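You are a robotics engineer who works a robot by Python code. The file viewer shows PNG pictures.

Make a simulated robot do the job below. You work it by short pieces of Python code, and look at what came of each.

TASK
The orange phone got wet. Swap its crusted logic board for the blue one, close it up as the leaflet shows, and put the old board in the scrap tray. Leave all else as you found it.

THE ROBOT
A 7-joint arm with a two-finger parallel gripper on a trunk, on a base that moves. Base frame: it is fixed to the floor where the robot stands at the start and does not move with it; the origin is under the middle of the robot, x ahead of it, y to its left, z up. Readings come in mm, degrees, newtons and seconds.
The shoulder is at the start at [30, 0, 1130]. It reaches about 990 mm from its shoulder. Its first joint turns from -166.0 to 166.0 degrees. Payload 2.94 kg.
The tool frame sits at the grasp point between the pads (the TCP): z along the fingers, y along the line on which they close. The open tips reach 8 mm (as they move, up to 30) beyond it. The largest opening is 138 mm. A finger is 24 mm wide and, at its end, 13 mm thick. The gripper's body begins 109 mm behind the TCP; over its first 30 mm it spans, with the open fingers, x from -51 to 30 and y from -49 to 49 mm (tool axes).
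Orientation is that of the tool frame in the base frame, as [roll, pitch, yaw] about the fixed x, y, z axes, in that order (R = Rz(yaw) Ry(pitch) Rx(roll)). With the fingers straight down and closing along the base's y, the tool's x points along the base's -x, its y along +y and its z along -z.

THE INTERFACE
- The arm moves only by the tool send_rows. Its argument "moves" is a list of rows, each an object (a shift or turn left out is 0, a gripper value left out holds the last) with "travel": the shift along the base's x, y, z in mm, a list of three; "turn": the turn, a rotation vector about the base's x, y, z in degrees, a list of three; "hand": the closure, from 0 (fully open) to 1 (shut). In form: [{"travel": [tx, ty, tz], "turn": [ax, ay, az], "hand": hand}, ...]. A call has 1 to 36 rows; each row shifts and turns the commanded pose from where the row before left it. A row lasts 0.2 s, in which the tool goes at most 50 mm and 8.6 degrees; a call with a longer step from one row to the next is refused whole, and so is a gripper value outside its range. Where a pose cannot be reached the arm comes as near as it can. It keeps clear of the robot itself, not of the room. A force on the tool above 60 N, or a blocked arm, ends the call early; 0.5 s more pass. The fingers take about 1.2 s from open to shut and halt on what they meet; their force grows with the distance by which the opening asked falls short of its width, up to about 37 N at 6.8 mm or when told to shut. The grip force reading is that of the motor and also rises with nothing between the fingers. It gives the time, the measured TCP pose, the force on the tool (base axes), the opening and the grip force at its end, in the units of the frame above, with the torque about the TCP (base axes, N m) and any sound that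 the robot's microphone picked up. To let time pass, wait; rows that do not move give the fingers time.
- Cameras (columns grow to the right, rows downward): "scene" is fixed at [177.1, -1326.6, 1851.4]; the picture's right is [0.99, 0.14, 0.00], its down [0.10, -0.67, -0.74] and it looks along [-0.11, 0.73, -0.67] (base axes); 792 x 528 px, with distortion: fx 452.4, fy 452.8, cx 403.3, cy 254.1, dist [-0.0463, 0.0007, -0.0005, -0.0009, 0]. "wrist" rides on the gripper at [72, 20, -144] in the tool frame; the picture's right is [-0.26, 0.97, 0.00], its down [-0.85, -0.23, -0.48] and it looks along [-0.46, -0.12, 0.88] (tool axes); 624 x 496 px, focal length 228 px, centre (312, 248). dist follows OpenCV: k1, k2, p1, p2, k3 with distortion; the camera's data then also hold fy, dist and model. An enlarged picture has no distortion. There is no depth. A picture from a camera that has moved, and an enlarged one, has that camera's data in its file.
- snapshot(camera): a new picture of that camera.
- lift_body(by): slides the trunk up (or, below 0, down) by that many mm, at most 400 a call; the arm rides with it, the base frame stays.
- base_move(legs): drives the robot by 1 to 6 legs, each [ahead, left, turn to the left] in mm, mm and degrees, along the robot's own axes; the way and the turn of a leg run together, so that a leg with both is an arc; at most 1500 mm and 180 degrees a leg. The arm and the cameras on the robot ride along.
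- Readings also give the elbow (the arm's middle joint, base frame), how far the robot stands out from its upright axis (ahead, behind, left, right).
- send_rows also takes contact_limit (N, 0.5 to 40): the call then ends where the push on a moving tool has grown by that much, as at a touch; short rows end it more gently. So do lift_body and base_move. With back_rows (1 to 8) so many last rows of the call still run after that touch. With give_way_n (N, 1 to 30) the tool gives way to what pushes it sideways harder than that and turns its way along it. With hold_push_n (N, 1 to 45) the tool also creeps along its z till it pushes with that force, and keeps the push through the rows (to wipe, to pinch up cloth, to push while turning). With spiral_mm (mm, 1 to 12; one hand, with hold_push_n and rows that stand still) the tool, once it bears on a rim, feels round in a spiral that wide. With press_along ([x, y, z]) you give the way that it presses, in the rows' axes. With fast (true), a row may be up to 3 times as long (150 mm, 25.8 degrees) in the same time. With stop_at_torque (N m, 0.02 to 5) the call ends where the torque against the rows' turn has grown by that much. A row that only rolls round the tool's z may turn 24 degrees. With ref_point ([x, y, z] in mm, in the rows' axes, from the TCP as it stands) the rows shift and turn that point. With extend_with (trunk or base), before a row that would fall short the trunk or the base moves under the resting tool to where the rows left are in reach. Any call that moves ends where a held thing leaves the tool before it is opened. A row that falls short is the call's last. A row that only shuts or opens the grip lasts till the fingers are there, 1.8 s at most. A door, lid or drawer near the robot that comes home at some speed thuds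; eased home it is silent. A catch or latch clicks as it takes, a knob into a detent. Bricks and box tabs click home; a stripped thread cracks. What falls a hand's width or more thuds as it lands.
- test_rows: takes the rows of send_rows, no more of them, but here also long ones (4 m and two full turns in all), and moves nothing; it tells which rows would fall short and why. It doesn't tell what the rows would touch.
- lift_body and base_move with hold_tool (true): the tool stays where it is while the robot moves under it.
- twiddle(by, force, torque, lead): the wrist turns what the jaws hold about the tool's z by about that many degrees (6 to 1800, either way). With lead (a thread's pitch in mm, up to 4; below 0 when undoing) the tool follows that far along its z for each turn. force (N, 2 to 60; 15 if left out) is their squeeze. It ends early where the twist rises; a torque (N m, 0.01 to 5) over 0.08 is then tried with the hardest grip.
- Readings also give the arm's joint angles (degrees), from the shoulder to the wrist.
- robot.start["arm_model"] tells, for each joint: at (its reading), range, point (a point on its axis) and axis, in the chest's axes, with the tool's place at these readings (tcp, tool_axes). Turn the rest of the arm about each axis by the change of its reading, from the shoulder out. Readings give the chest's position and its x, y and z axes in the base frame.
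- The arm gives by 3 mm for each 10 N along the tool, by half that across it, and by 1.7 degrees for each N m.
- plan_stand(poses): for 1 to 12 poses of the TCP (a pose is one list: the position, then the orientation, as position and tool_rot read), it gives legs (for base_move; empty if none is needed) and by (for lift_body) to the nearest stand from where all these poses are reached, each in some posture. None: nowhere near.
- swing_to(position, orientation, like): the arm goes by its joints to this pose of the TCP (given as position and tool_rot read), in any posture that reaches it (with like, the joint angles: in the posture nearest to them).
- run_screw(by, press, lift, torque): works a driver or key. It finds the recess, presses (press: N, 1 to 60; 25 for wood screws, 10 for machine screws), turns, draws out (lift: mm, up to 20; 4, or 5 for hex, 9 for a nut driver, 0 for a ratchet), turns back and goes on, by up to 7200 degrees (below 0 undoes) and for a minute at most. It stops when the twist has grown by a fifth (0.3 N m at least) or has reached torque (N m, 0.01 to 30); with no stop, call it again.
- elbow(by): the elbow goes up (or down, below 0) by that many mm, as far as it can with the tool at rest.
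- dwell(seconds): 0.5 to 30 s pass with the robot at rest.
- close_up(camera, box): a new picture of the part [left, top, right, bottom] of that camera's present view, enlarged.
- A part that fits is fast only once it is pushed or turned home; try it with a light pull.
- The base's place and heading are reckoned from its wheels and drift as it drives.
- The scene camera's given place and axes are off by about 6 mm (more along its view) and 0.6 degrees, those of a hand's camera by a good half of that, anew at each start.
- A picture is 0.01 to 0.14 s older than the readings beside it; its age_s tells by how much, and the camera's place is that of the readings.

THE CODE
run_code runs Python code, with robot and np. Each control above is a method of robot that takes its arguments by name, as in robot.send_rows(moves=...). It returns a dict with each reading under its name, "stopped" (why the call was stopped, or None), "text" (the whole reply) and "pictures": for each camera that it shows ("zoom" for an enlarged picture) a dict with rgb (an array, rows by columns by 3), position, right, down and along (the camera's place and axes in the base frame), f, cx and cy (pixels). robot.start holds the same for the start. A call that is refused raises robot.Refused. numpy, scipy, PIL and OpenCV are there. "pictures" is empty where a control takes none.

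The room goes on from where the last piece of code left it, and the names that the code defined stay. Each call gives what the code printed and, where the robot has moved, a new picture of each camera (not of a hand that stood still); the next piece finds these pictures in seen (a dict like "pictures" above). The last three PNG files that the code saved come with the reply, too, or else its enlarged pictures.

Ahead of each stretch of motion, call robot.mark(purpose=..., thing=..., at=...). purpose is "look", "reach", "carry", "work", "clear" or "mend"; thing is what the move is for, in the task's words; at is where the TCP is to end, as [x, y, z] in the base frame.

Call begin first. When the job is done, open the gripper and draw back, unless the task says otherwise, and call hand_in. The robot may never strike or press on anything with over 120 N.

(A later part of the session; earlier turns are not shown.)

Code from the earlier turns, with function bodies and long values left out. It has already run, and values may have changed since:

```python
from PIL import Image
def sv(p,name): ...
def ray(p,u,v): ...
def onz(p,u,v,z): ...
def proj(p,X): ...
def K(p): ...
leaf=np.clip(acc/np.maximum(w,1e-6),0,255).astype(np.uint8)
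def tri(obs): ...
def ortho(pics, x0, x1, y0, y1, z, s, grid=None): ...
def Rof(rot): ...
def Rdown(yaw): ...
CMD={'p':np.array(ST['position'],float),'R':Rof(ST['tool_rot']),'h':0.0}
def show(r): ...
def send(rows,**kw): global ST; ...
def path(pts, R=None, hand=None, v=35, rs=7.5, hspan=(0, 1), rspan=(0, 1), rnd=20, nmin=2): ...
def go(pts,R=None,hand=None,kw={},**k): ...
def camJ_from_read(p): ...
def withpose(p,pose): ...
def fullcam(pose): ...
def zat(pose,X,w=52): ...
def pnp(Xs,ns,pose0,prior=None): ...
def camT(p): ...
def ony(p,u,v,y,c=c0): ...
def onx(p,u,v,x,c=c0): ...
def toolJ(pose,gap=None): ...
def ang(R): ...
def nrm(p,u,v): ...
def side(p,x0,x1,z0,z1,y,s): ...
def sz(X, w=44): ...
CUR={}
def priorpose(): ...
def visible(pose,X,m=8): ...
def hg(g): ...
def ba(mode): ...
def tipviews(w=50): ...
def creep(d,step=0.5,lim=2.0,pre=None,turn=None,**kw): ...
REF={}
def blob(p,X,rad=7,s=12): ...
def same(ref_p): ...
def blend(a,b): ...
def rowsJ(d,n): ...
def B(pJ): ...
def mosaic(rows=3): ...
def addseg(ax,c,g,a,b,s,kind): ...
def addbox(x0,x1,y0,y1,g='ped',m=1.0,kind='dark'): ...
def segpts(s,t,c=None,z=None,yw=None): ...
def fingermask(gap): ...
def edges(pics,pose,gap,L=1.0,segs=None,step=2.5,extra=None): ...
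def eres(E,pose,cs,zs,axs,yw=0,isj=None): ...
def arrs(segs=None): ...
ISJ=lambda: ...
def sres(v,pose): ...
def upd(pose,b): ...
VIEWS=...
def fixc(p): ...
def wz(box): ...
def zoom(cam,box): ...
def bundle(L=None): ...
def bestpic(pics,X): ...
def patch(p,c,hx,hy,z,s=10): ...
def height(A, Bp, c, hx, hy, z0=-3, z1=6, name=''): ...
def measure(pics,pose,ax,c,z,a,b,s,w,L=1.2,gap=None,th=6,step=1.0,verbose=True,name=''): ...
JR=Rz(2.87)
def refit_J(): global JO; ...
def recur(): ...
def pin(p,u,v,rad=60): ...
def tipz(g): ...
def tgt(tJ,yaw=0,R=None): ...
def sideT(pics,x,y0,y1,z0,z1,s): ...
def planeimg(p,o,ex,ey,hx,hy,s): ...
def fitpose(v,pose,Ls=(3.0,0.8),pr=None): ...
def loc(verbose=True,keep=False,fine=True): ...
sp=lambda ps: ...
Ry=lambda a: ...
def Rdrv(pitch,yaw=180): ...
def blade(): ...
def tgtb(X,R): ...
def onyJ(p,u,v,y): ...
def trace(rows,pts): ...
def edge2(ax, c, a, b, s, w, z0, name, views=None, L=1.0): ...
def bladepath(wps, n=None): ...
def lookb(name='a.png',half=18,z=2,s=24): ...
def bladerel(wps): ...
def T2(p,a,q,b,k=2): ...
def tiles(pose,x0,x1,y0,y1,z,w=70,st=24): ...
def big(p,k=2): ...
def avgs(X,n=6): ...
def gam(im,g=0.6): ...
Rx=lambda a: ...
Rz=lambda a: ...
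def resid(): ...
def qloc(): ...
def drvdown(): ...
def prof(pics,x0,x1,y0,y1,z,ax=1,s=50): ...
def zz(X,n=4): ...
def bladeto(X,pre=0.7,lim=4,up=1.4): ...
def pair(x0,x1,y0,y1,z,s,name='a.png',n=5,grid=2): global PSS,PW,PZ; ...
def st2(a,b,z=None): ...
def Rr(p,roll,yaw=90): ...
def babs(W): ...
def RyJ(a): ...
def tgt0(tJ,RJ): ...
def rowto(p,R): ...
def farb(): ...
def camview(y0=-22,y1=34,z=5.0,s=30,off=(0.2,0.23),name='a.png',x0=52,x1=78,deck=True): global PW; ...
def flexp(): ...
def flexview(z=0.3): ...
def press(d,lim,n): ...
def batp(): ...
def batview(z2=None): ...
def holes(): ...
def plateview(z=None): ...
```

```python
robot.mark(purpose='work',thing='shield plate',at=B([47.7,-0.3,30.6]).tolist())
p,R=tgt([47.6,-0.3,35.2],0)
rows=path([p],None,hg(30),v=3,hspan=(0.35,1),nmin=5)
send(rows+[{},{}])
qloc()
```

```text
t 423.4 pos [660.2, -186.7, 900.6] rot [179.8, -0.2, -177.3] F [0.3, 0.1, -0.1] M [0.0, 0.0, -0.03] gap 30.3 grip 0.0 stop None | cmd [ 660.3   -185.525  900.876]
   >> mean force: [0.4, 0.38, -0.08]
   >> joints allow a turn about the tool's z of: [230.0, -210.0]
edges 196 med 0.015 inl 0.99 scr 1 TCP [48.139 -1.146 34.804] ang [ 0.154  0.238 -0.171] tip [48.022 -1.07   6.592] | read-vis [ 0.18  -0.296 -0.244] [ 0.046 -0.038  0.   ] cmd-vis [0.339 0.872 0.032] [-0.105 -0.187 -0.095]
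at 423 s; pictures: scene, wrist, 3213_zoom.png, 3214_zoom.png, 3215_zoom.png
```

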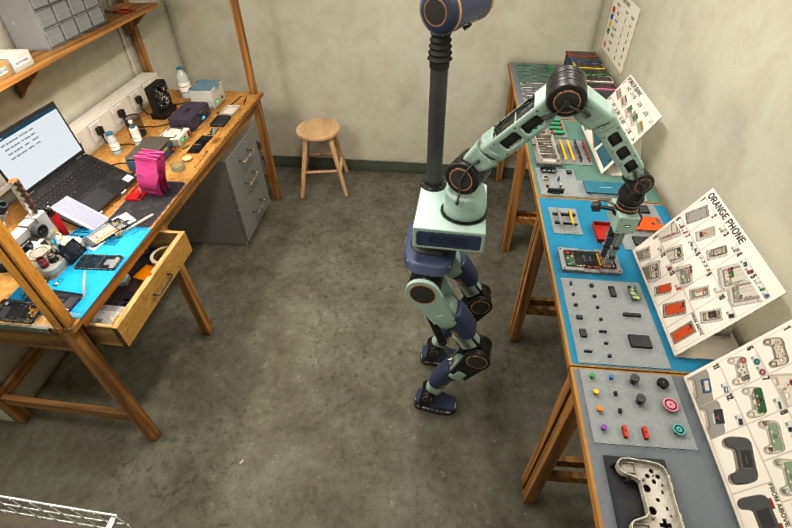

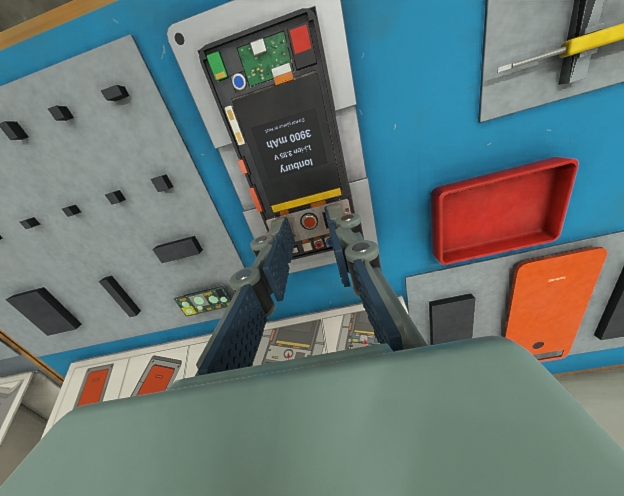

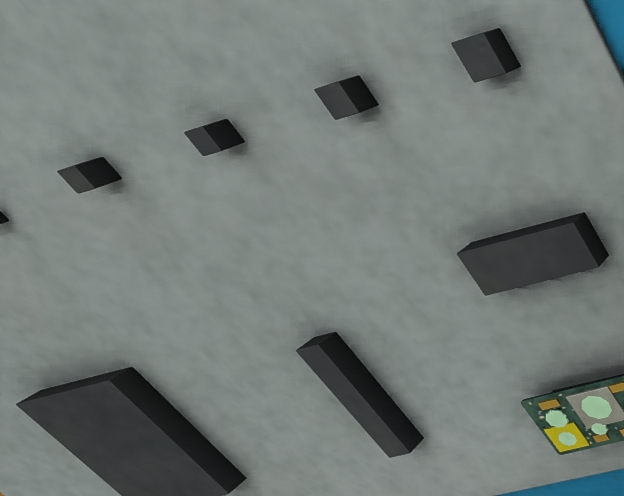

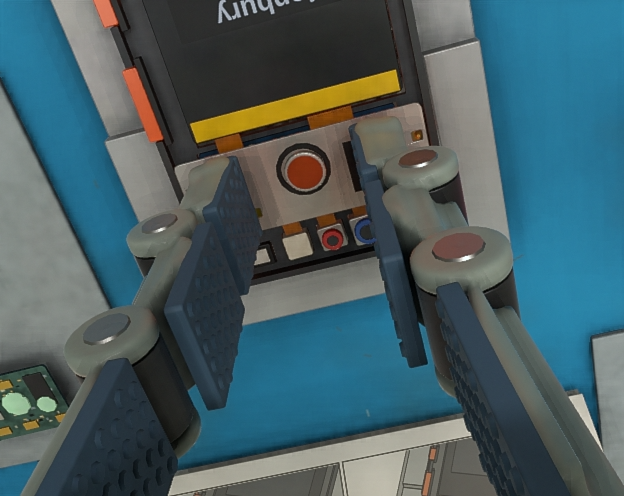

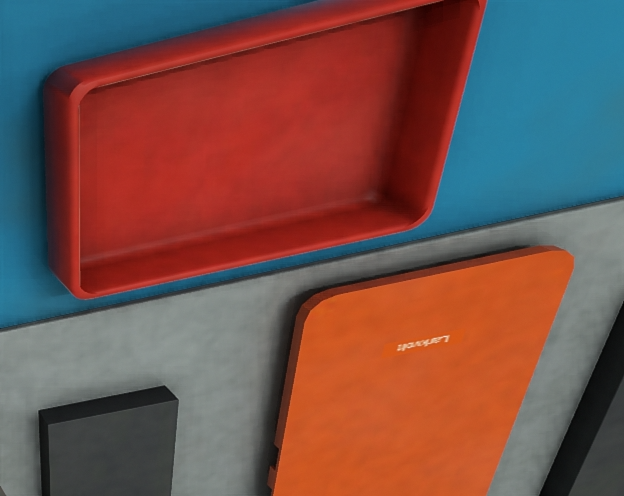

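```python
r=press(8,12,10)
print(r['text'][-700:])
qloc()
T=tiles(CUR['pose'],30,70,-36,36,4,w=56,st=22)
Image.fromarray(gam(ortho(T,30,76,-38,38,2.85,16,2),0.8)).save('a.png')
```

```text
t 426.0 pos [660.4, -185.2, 897.3] rot [179.9, 0.0, -177.3] F [-0.7, 0.6, 8.8] M [-0.07, 0.01, 0.0] gap 29.9 grip 0.0 stop None | cmd [ 660.3   -185.525  892.876]
   >> mean force: [-0.86, -0.06, 9.38]
   >> joints allow a turn about the tool's z of: [230.0, -220.0]
   >> heard: snap
time_s: 426.0
position: [660.4, -185.2, 897.3]
tool_rot: [179.9, 0.0, -177.3]
wrist_force: [-0.7, 0.6, 8.8]
mean force: [-0.86, -0.06, 9.38]
moment: [-0.07, 0.01, 0.0]
finger_gap: 29.9
gripper_force: 0.0
joint angles: [22.3, 33.3, 22.1, 109.6, -18.3, 40.6, 7.9]
elbow: [413.4, -220.7, 1413.8]
joints allow a turn about the tool's z of: [230.0, -220.0]
trunk travel left (down, up): [-350.0, 104.0]
robot x, y, heading: [171.5, -146.9, -0.1]
stands out: [543.0, 283.0, 283.0, 283.0]
chest position: [168.4, -149.9, 1129.8]
chest axes: [[1.0, 0.0025, 0.0009], [-0.0025, 1.0, -0.0001], [-0.0009, 0.0001, 1.0]]
heard: snap
edges 184 med 0.015 inl 0.98 scr 1 TCP [48.312 -0.566 30.703] ang [ 0.072  0.114 -0.155] tip [48.256 -0.531  2.509] | read-vis [0.282 0.612 0.556] [ 0.028 -0.114 -0.015] cmd-vis [ 0.166  0.292 -3.868] [-0.022 -0.064 -0.111]
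at 426 s; pictures: scene, wrist, a.png
```

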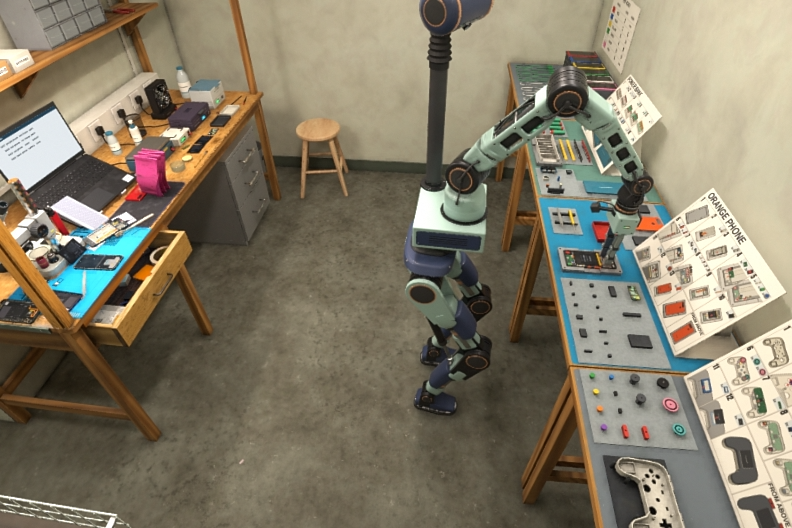

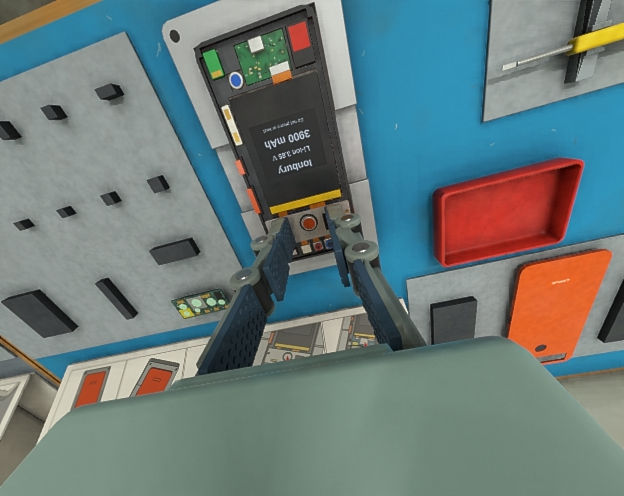

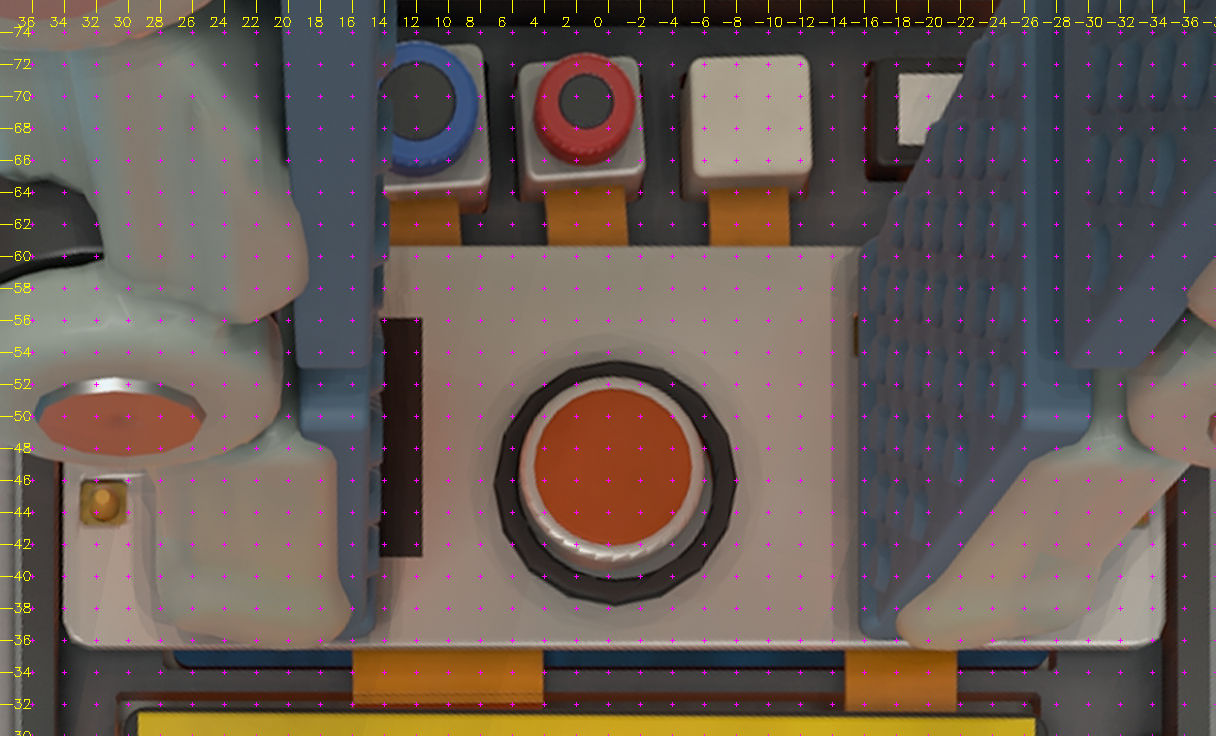

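```python
robot.mark(purpose='work',thing='fingerprint sensor',at=B([46.2,-0.3,30]).tolist())
p=CMD['p']+JR@np.array([-1.9,0.2,8.2])
rows=path([p],None,hg(1.5),v=4,hspan=(0.6,1),nmin=5)
send(rows+[{},{}])
qloc()
Image.fromarray(np.asarray(zat(CUR['pose'],[40,0,6],70)['rgb'])).save('a.png')
```

```text
t 427.9 pos [656.9, -185.4, 901.1] rot [179.9, 0.0, -177.3] F [0.4, -0.3, -0.1] M [0.0, 0.0, 0.01] gap 0.1 grip 28.4 stop None | cmd [ 658.393 -185.421  901.076]
   >> mean force: [-0.16, 0.17, -0.11]
   >> joints allow a turn about the tool's z of: [230.0, -220.0]
edges 206 med 0.018 inl 0.98 scr 2 TCP [45.876 -1.025 34.915] ang [ 0.114  0.155 -0.145] tip [45.808 -0.975  9.861] | read-vis [-0.788  1.046  0.145] [-0.014 -0.155 -0.025] cmd-vis [0.702 0.951 0.121] [-0.064 -0.105 -0.121]
at 428 s; pictures: scene, wrist, a.png
```

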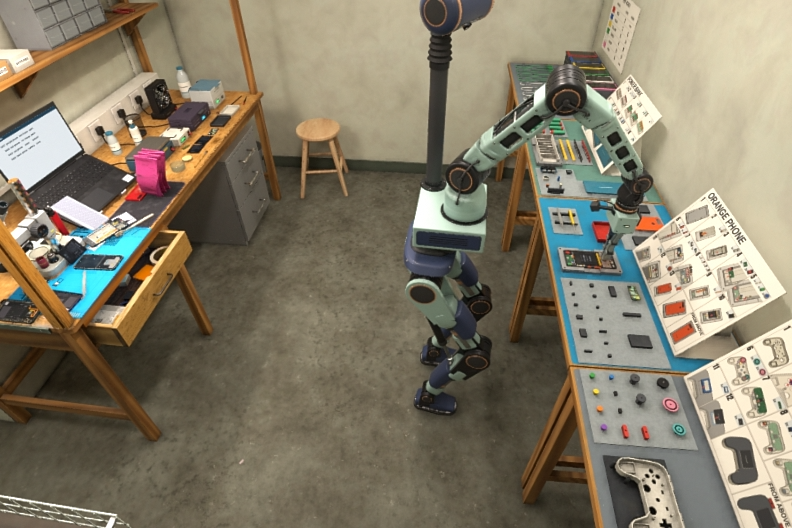

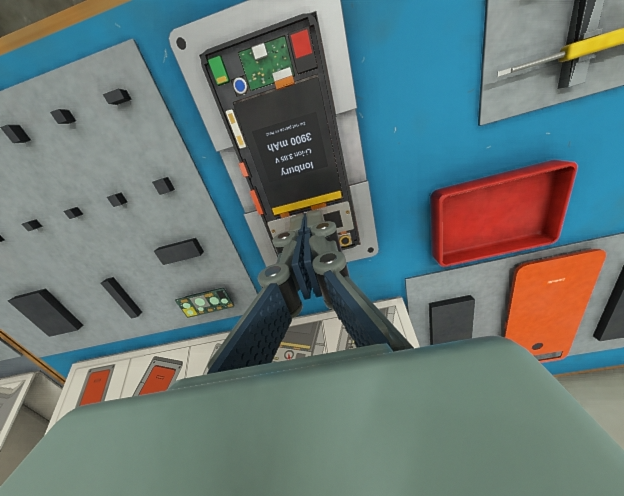

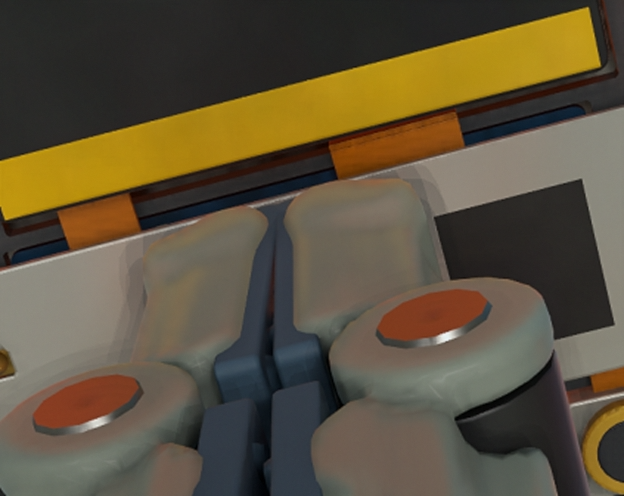

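```python
r=press(9,10,11)
qloc()
Image.fromarray(np.asarray(zat(CUR['pose'],[40,0,6],70)['rgb'])).save('a.png')
```

```text
t 430.7 pos [656.6, -186.1, 895.1] rot [179.9, 0.1, -177.3] F [-0.7, 0.5, 7.3] M [-0.02, 0.0, -0.01] gap 0.1 grip 31.0 stop None | cmd [ 658.393 -185.421  892.076]
   >> mean force: [-0.87, -0.19, 7.09]
   >> joints allow a turn about the tool's z of: [230.0, -220.0]
edges 190 med 0.018 inl 0.99 scr 2 TCP [45.839 -0.707 29.622] ang [ 0.103  0.081 -0.141] tip [45.804 -0.662  4.568] | read-vis [-1.086  0.044 -0.562] [-0.003 -0.181 -0.029] cmd-vis [ 0.739  0.633 -3.587] [-0.053 -0.031 -0.125]
at 431 s; pictures: scene, wrist, a.png
```

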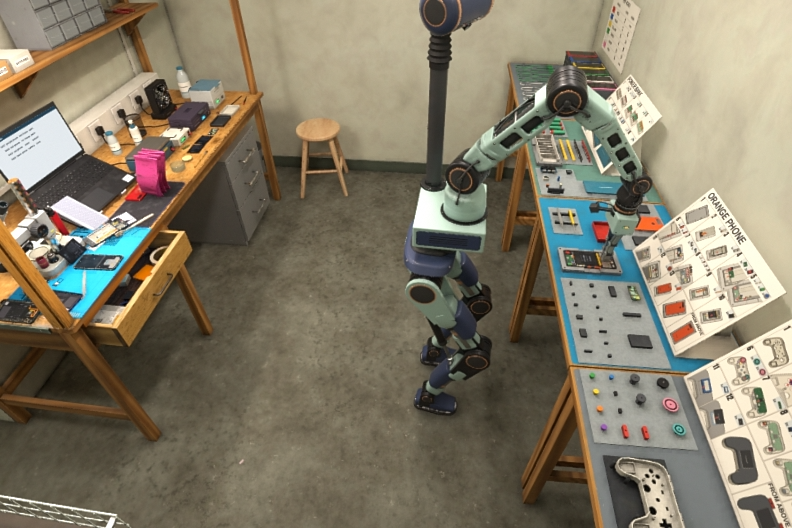

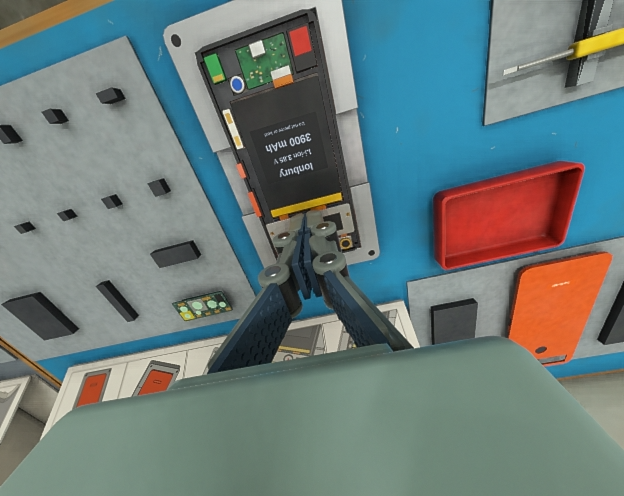

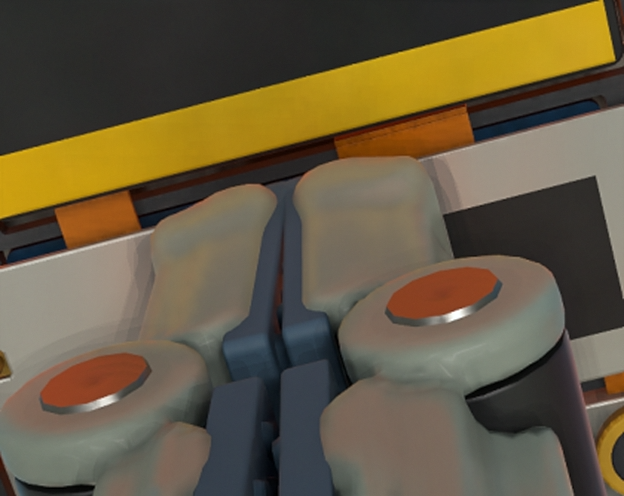

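```python
print(type(leaf), getattr(leaf,'shape',None))
L=leaf if isinstance(leaf,np.ndarray) else np.asarray(leaf)
Image.fromarray(L.astype(np.uint8)).save('a.png')
print(len(REF['cover']['pics']), [k for k in REF['cover']['pics'][0]])
Image.fromarray(gam(ortho(REF['cover']['pics'],-90,90,-48,48,4.65,7,10),0.9)).save('b.png')
T=tiles(CUR['pose'],130,310,165,265,-3,w=90,st=45)
Image.fromarray(gam(ortho(T,130,320,160,270,-2.5,6,10),0.9)).save('c.png')
```

```text
<class 'numpy.ndarray'> (1500, 2000, 3)
4 ['position', 'right', 'down', 'along', 'f', 'cx', 'cy', 'age_s', 'rgb', 'tp', 'tR', 'gap', 'fx_', 'sm']
at 431 s; pictures: a.png, b.png, c.png
```

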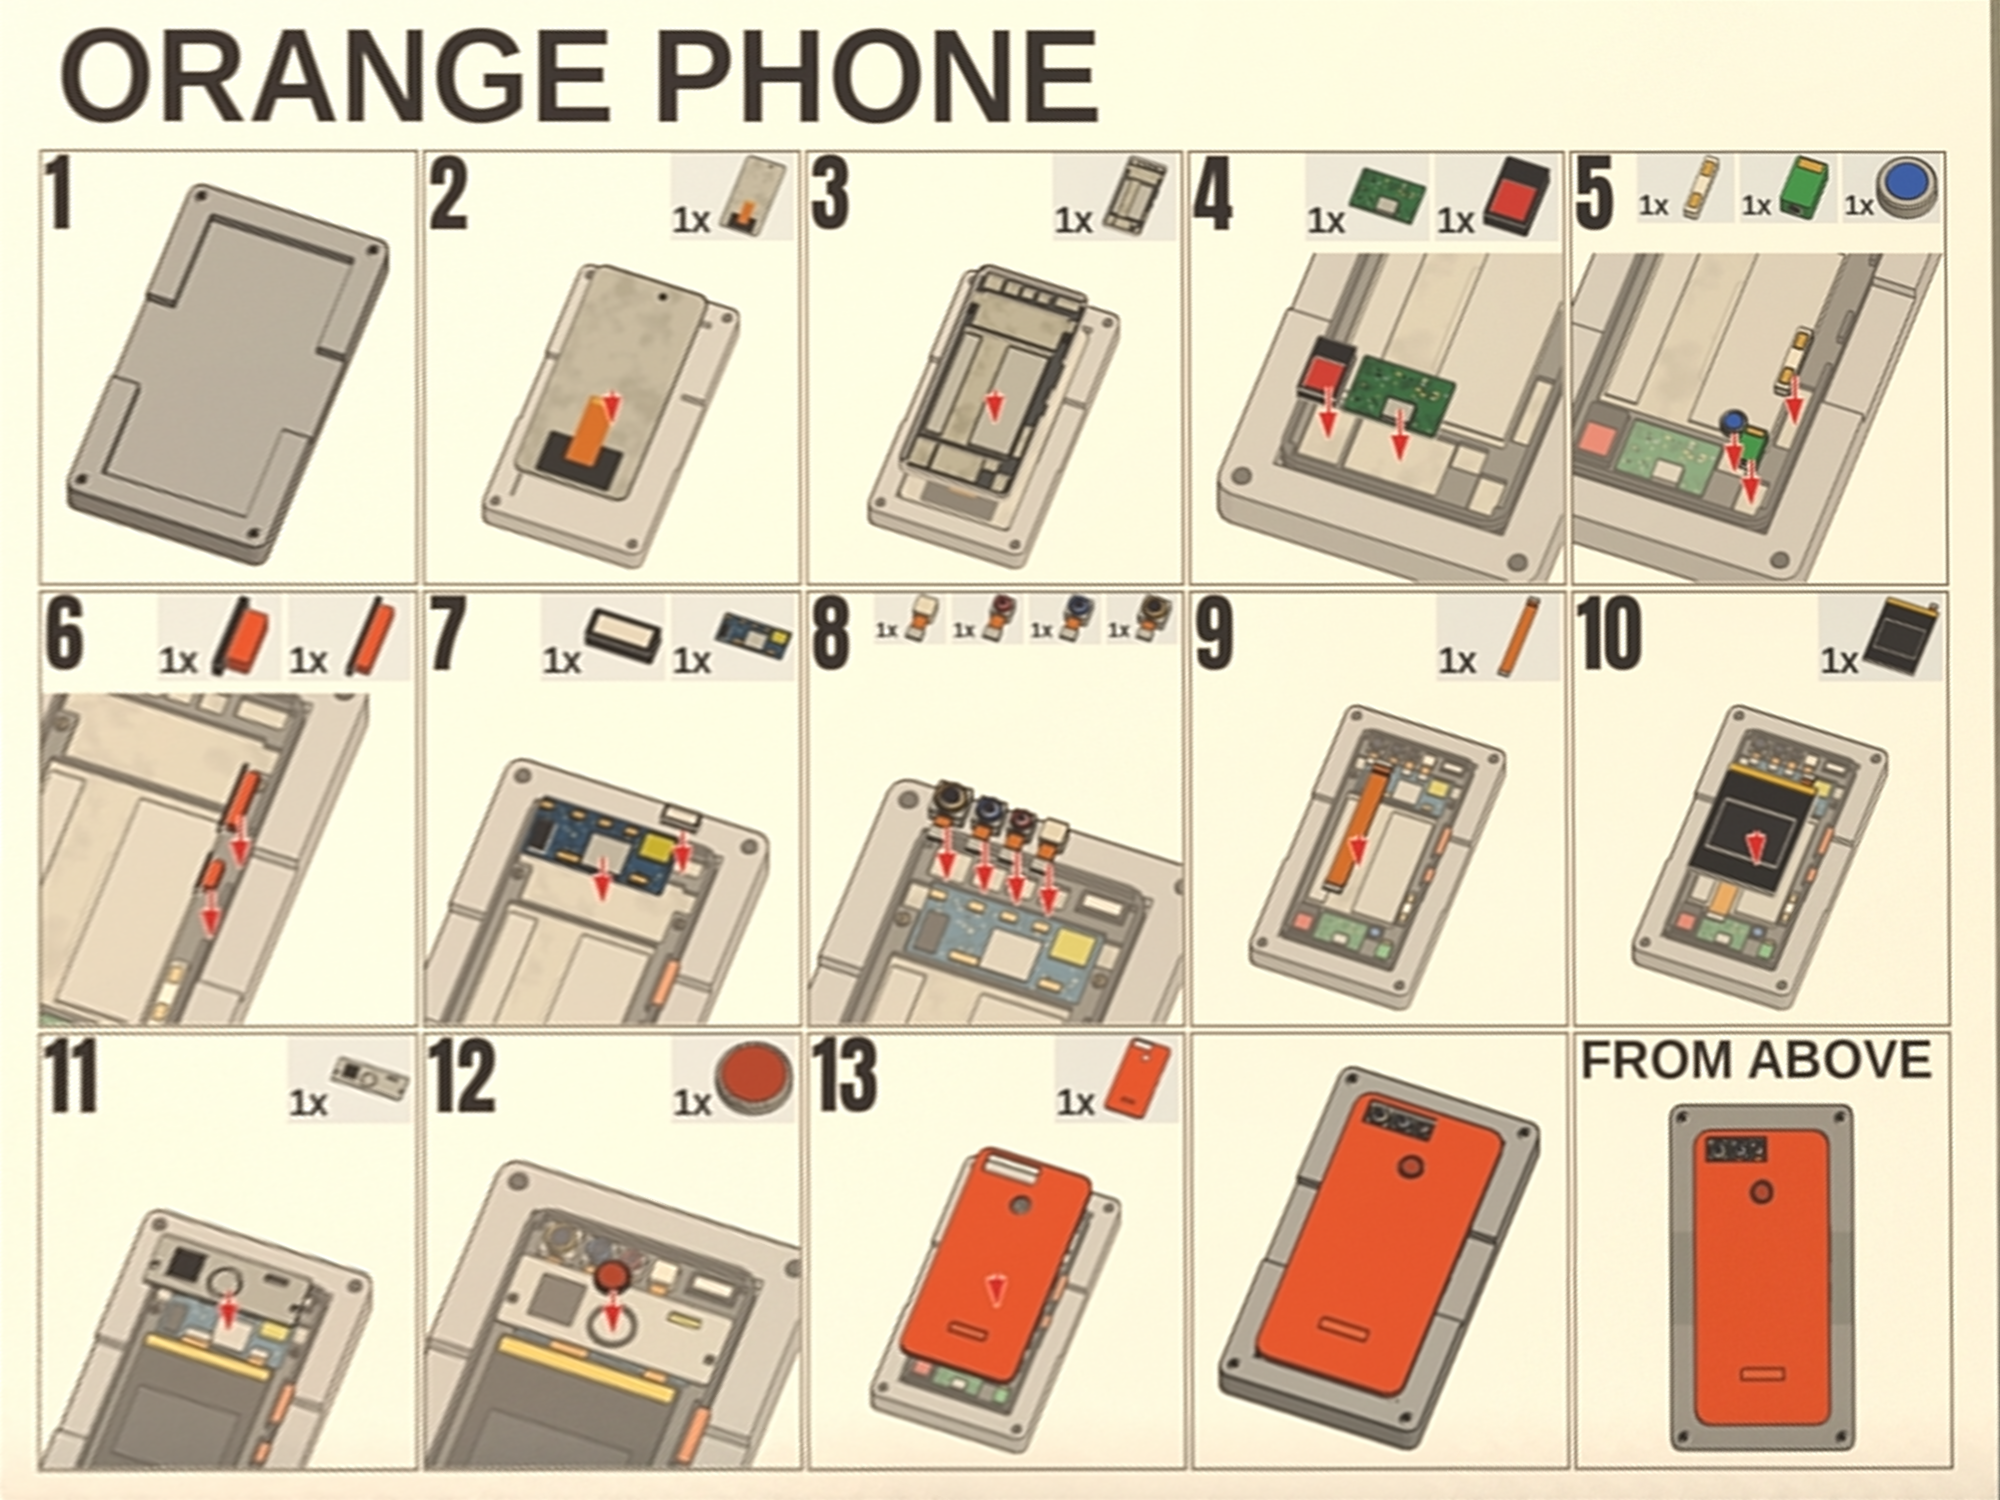

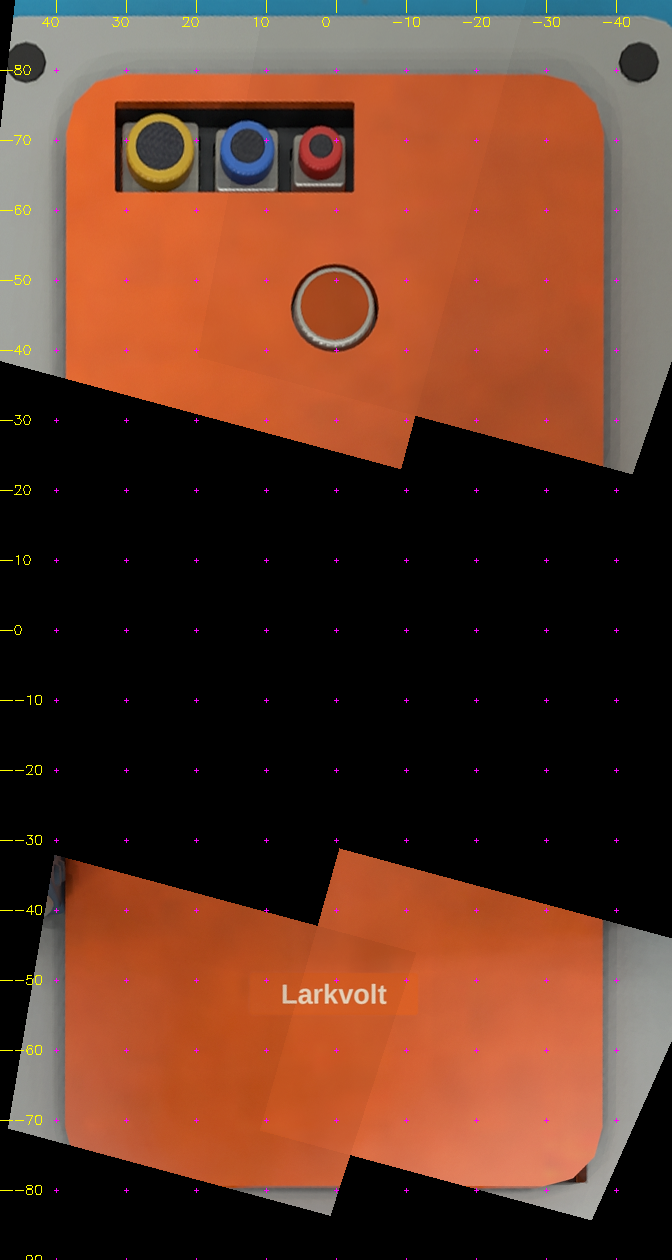

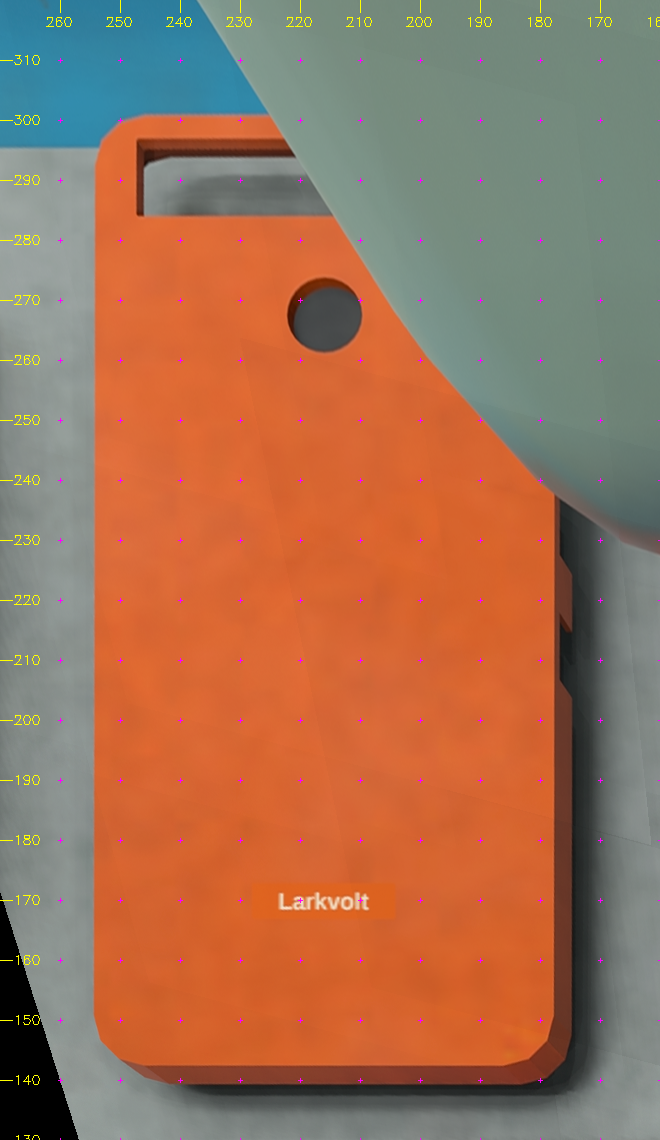

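```python
T=tiles(CUR['pose'],-82,36,-42,42,3,w=60,st=22)
Image.fromarray(gam(ortho(T,-82,36,-44,44,3.0,11,10),0.8)).save('a.png')
for k in ['plate','batt','flex','driver']:
    print(k,[kk for kk in REF[k]], len(REF[k].get('pics',[])))
print(len(VIEWS))
Image.fromarray(gam(ortho(REF['plate']['pics'],-82,80,-44,44,3.0,8,10),0.8)).save('b.png')
```

```text
plate ['t', 'R', 'pose', 'pics', 'put'] 3
batt ['pics', 'put'] 2
flex ['pics', 'put'] 2
driver ['t', 'R', 'cmd', 'cR', 'pos', 'pic', 'BL'] 0
5
at 431 s; pictures: a.png, b.png
```

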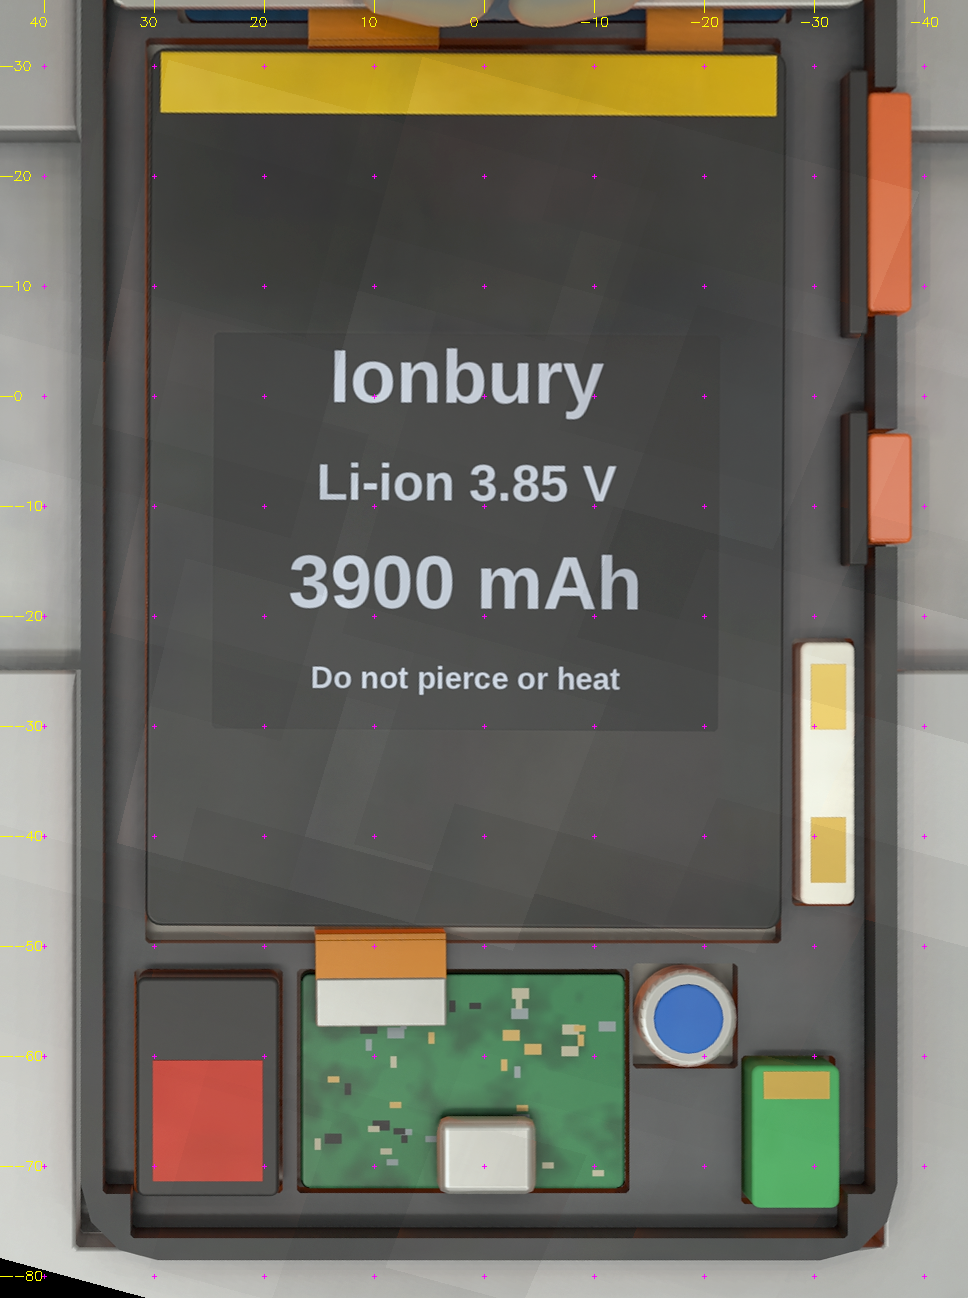

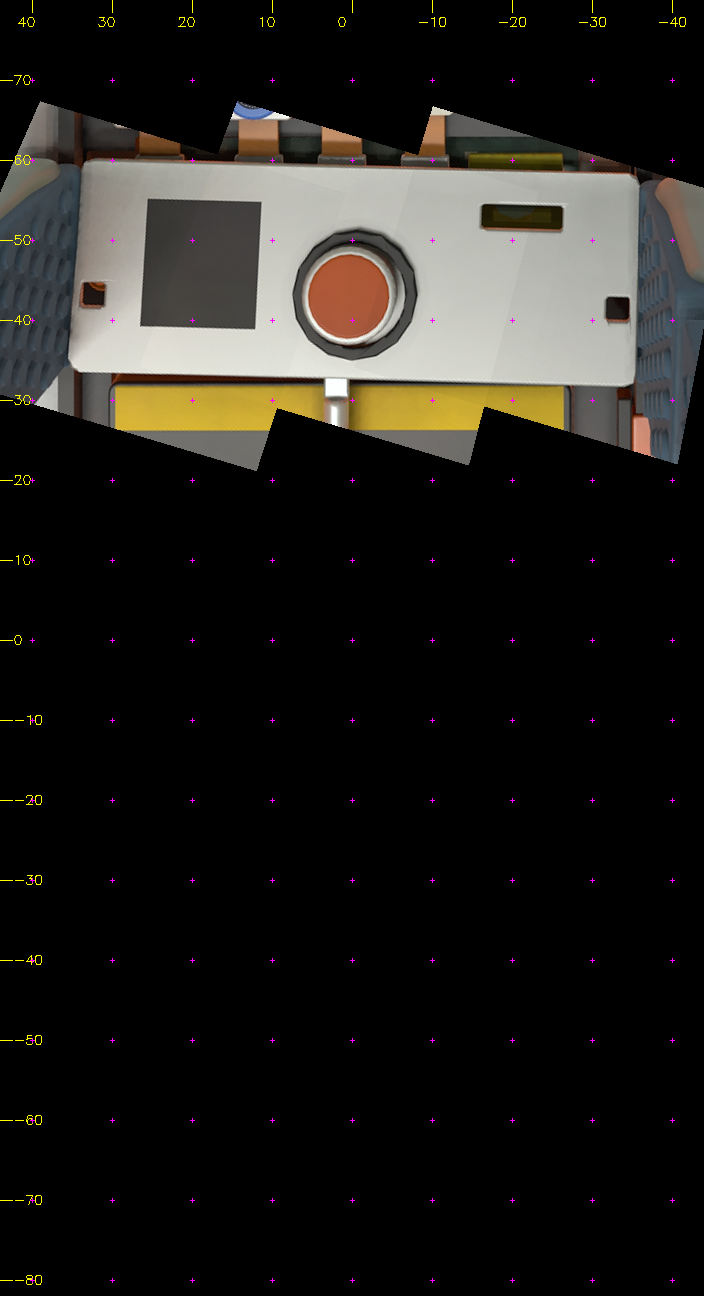

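```python
pc=np.array([795.9,37.9,885.6])
robot.mark(purpose='reach',thing='back cover',at=pc.tolist())
_,R=tgt([0,0,0],0)
up=np.array([0,0,1.])
rows=path([CMD['p']+up*38+JR@np.array([4,6,0]),pc+up*40+JR@np.array([-10,-14,0]),pc+up*7],R,hg(90),v=35,hspan=(0.2,0.75),rnd=25)
print(len(rows))
send(rows+[{}])
qloc()
T=tiles(CUR['pose'],135,305,170,262,-3,w=80,st=40)
Image.fromarray(gam(ortho(T,130,310,160,272,-2.7,7,10),0.9)).save('a.png')
Image.fromarray(tipviews(60)).save('b.png')
```

```text
14
t 434.0 pos [794.9, 36.8, 893.1] rot [-179.9, -0.3, -177.3] F [0.2, 0.4, -0.4] M [0.0, -0.01, -0.05] gap 90.1 grip 0.0 stop None | cmd [795.9  37.9 892.6]
   >> joints allow a turn about the tool's z of: [180.0, -220.0]
edges 35 med 0.005 inl 1.00 scr 1 TCP [193.43  214.747  27.408] ang [ 0.083  0.364 -0.212] tip [193.28  214.782   3.863] | read-vis [ 0.611  0.286 -0.348] [-0.183 -0.064  0.042] cmd-vis [ 1.664  1.334 -0.848] [-0.034 -0.314  0.041]
at 434 s; pictures: scene, wrist, a.png, b.png
```

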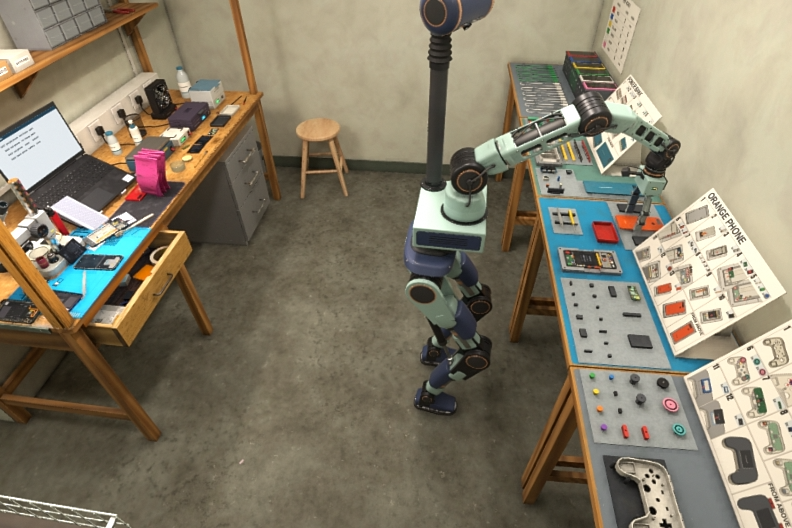

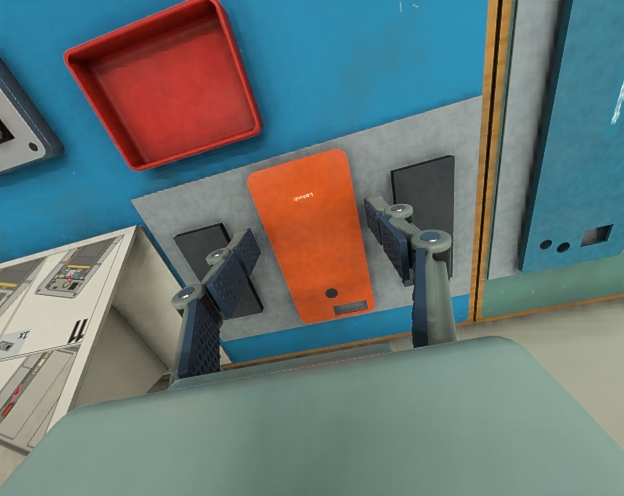

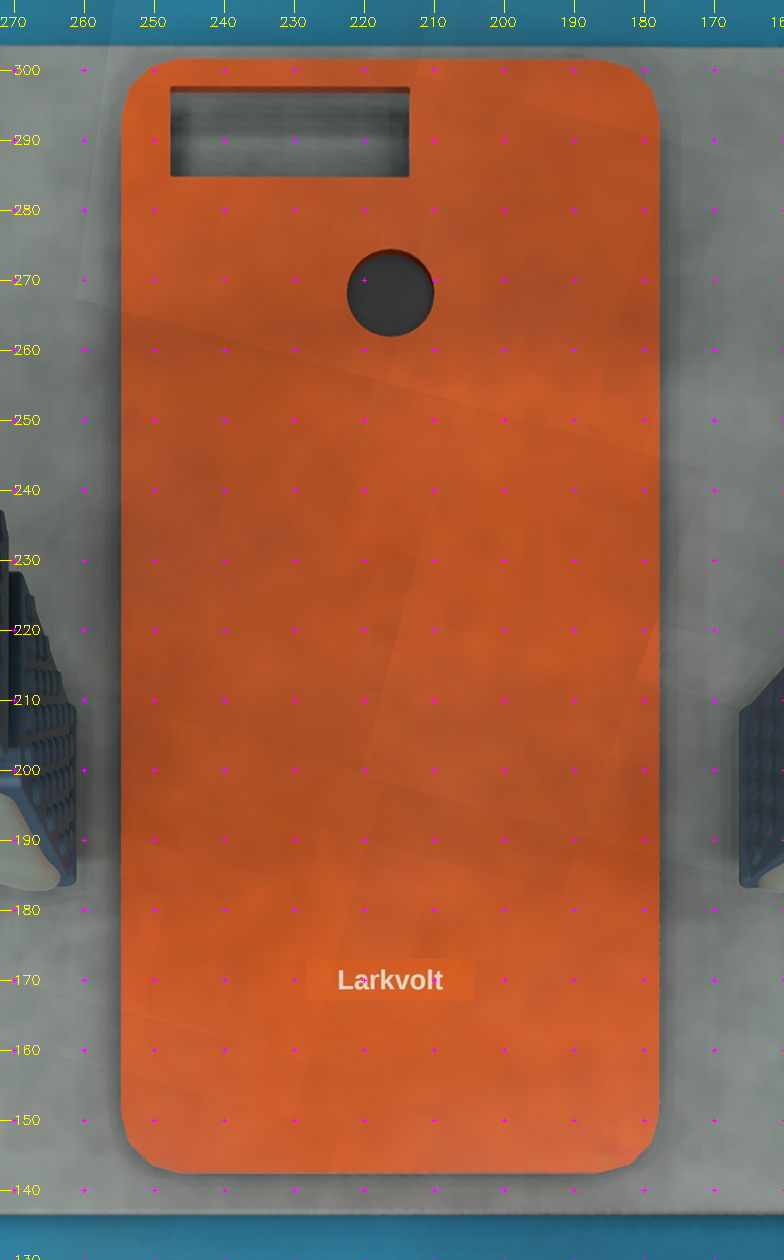

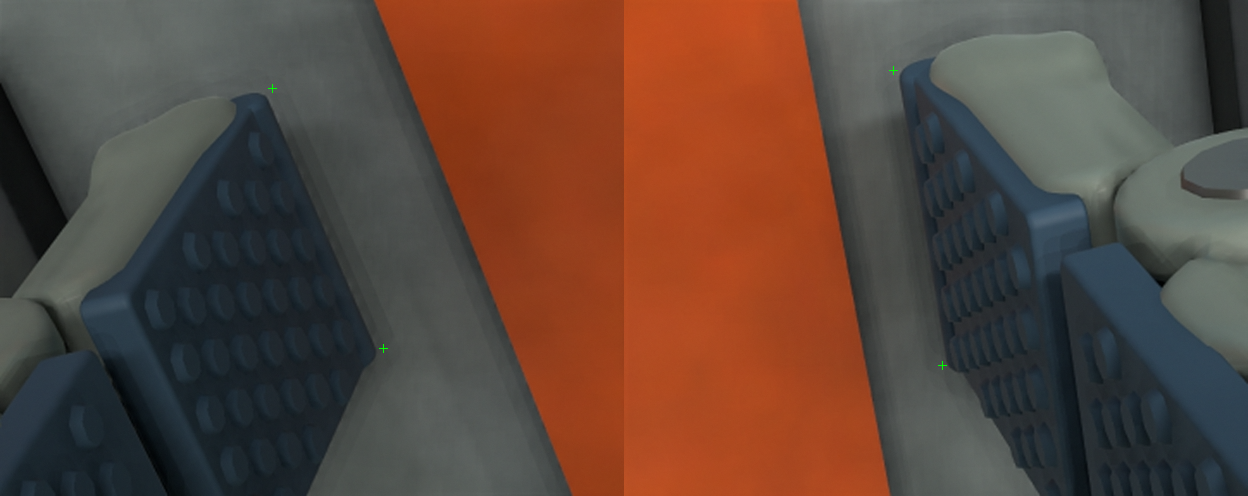

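```python
p,R=tgt([194.9,216.2,19.9],0)
send(path([p],R,hg(83),v=5,nmin=4)+[{}])
qloc()
T=tiles(CUR['pose'],135,305,170,262,-3,w=80,st=40)
Image.fromarray(gam(ortho(T,130,310,160,272,-2.6,7,10),0.9)).save('a.png')
Image.fromarray(tipviews(60)).save('b.png')
```

```text
t 435.7 pos [797.8, 37.9, 886.1] rot [-180.0, -0.3, -177.5] F [0.0, -0.1, 0.7] M [0.03, 0.02, 0.01] gap 83.2 grip 0.0 stop None | cmd [797.296  39.425 885.092]
   >> joints allow a turn about the tool's z of: [180.0, -220.0]
edges 33 med 0.006 inl 1.00 scr 1 TCP [196.905 217.051  20.598] ang [ 0.054  0.365 -0.263] tip [196.747 217.075  -4.268] | read-vis [ 0.087 -1.065 -0.538] [-0.054 -0.065 -0.107] cmd-vis [-0.34   0.483 -1.546] [-0.005 -0.315  0.093]
at 436 s; pictures: scene, wrist, a.png, b.png
```

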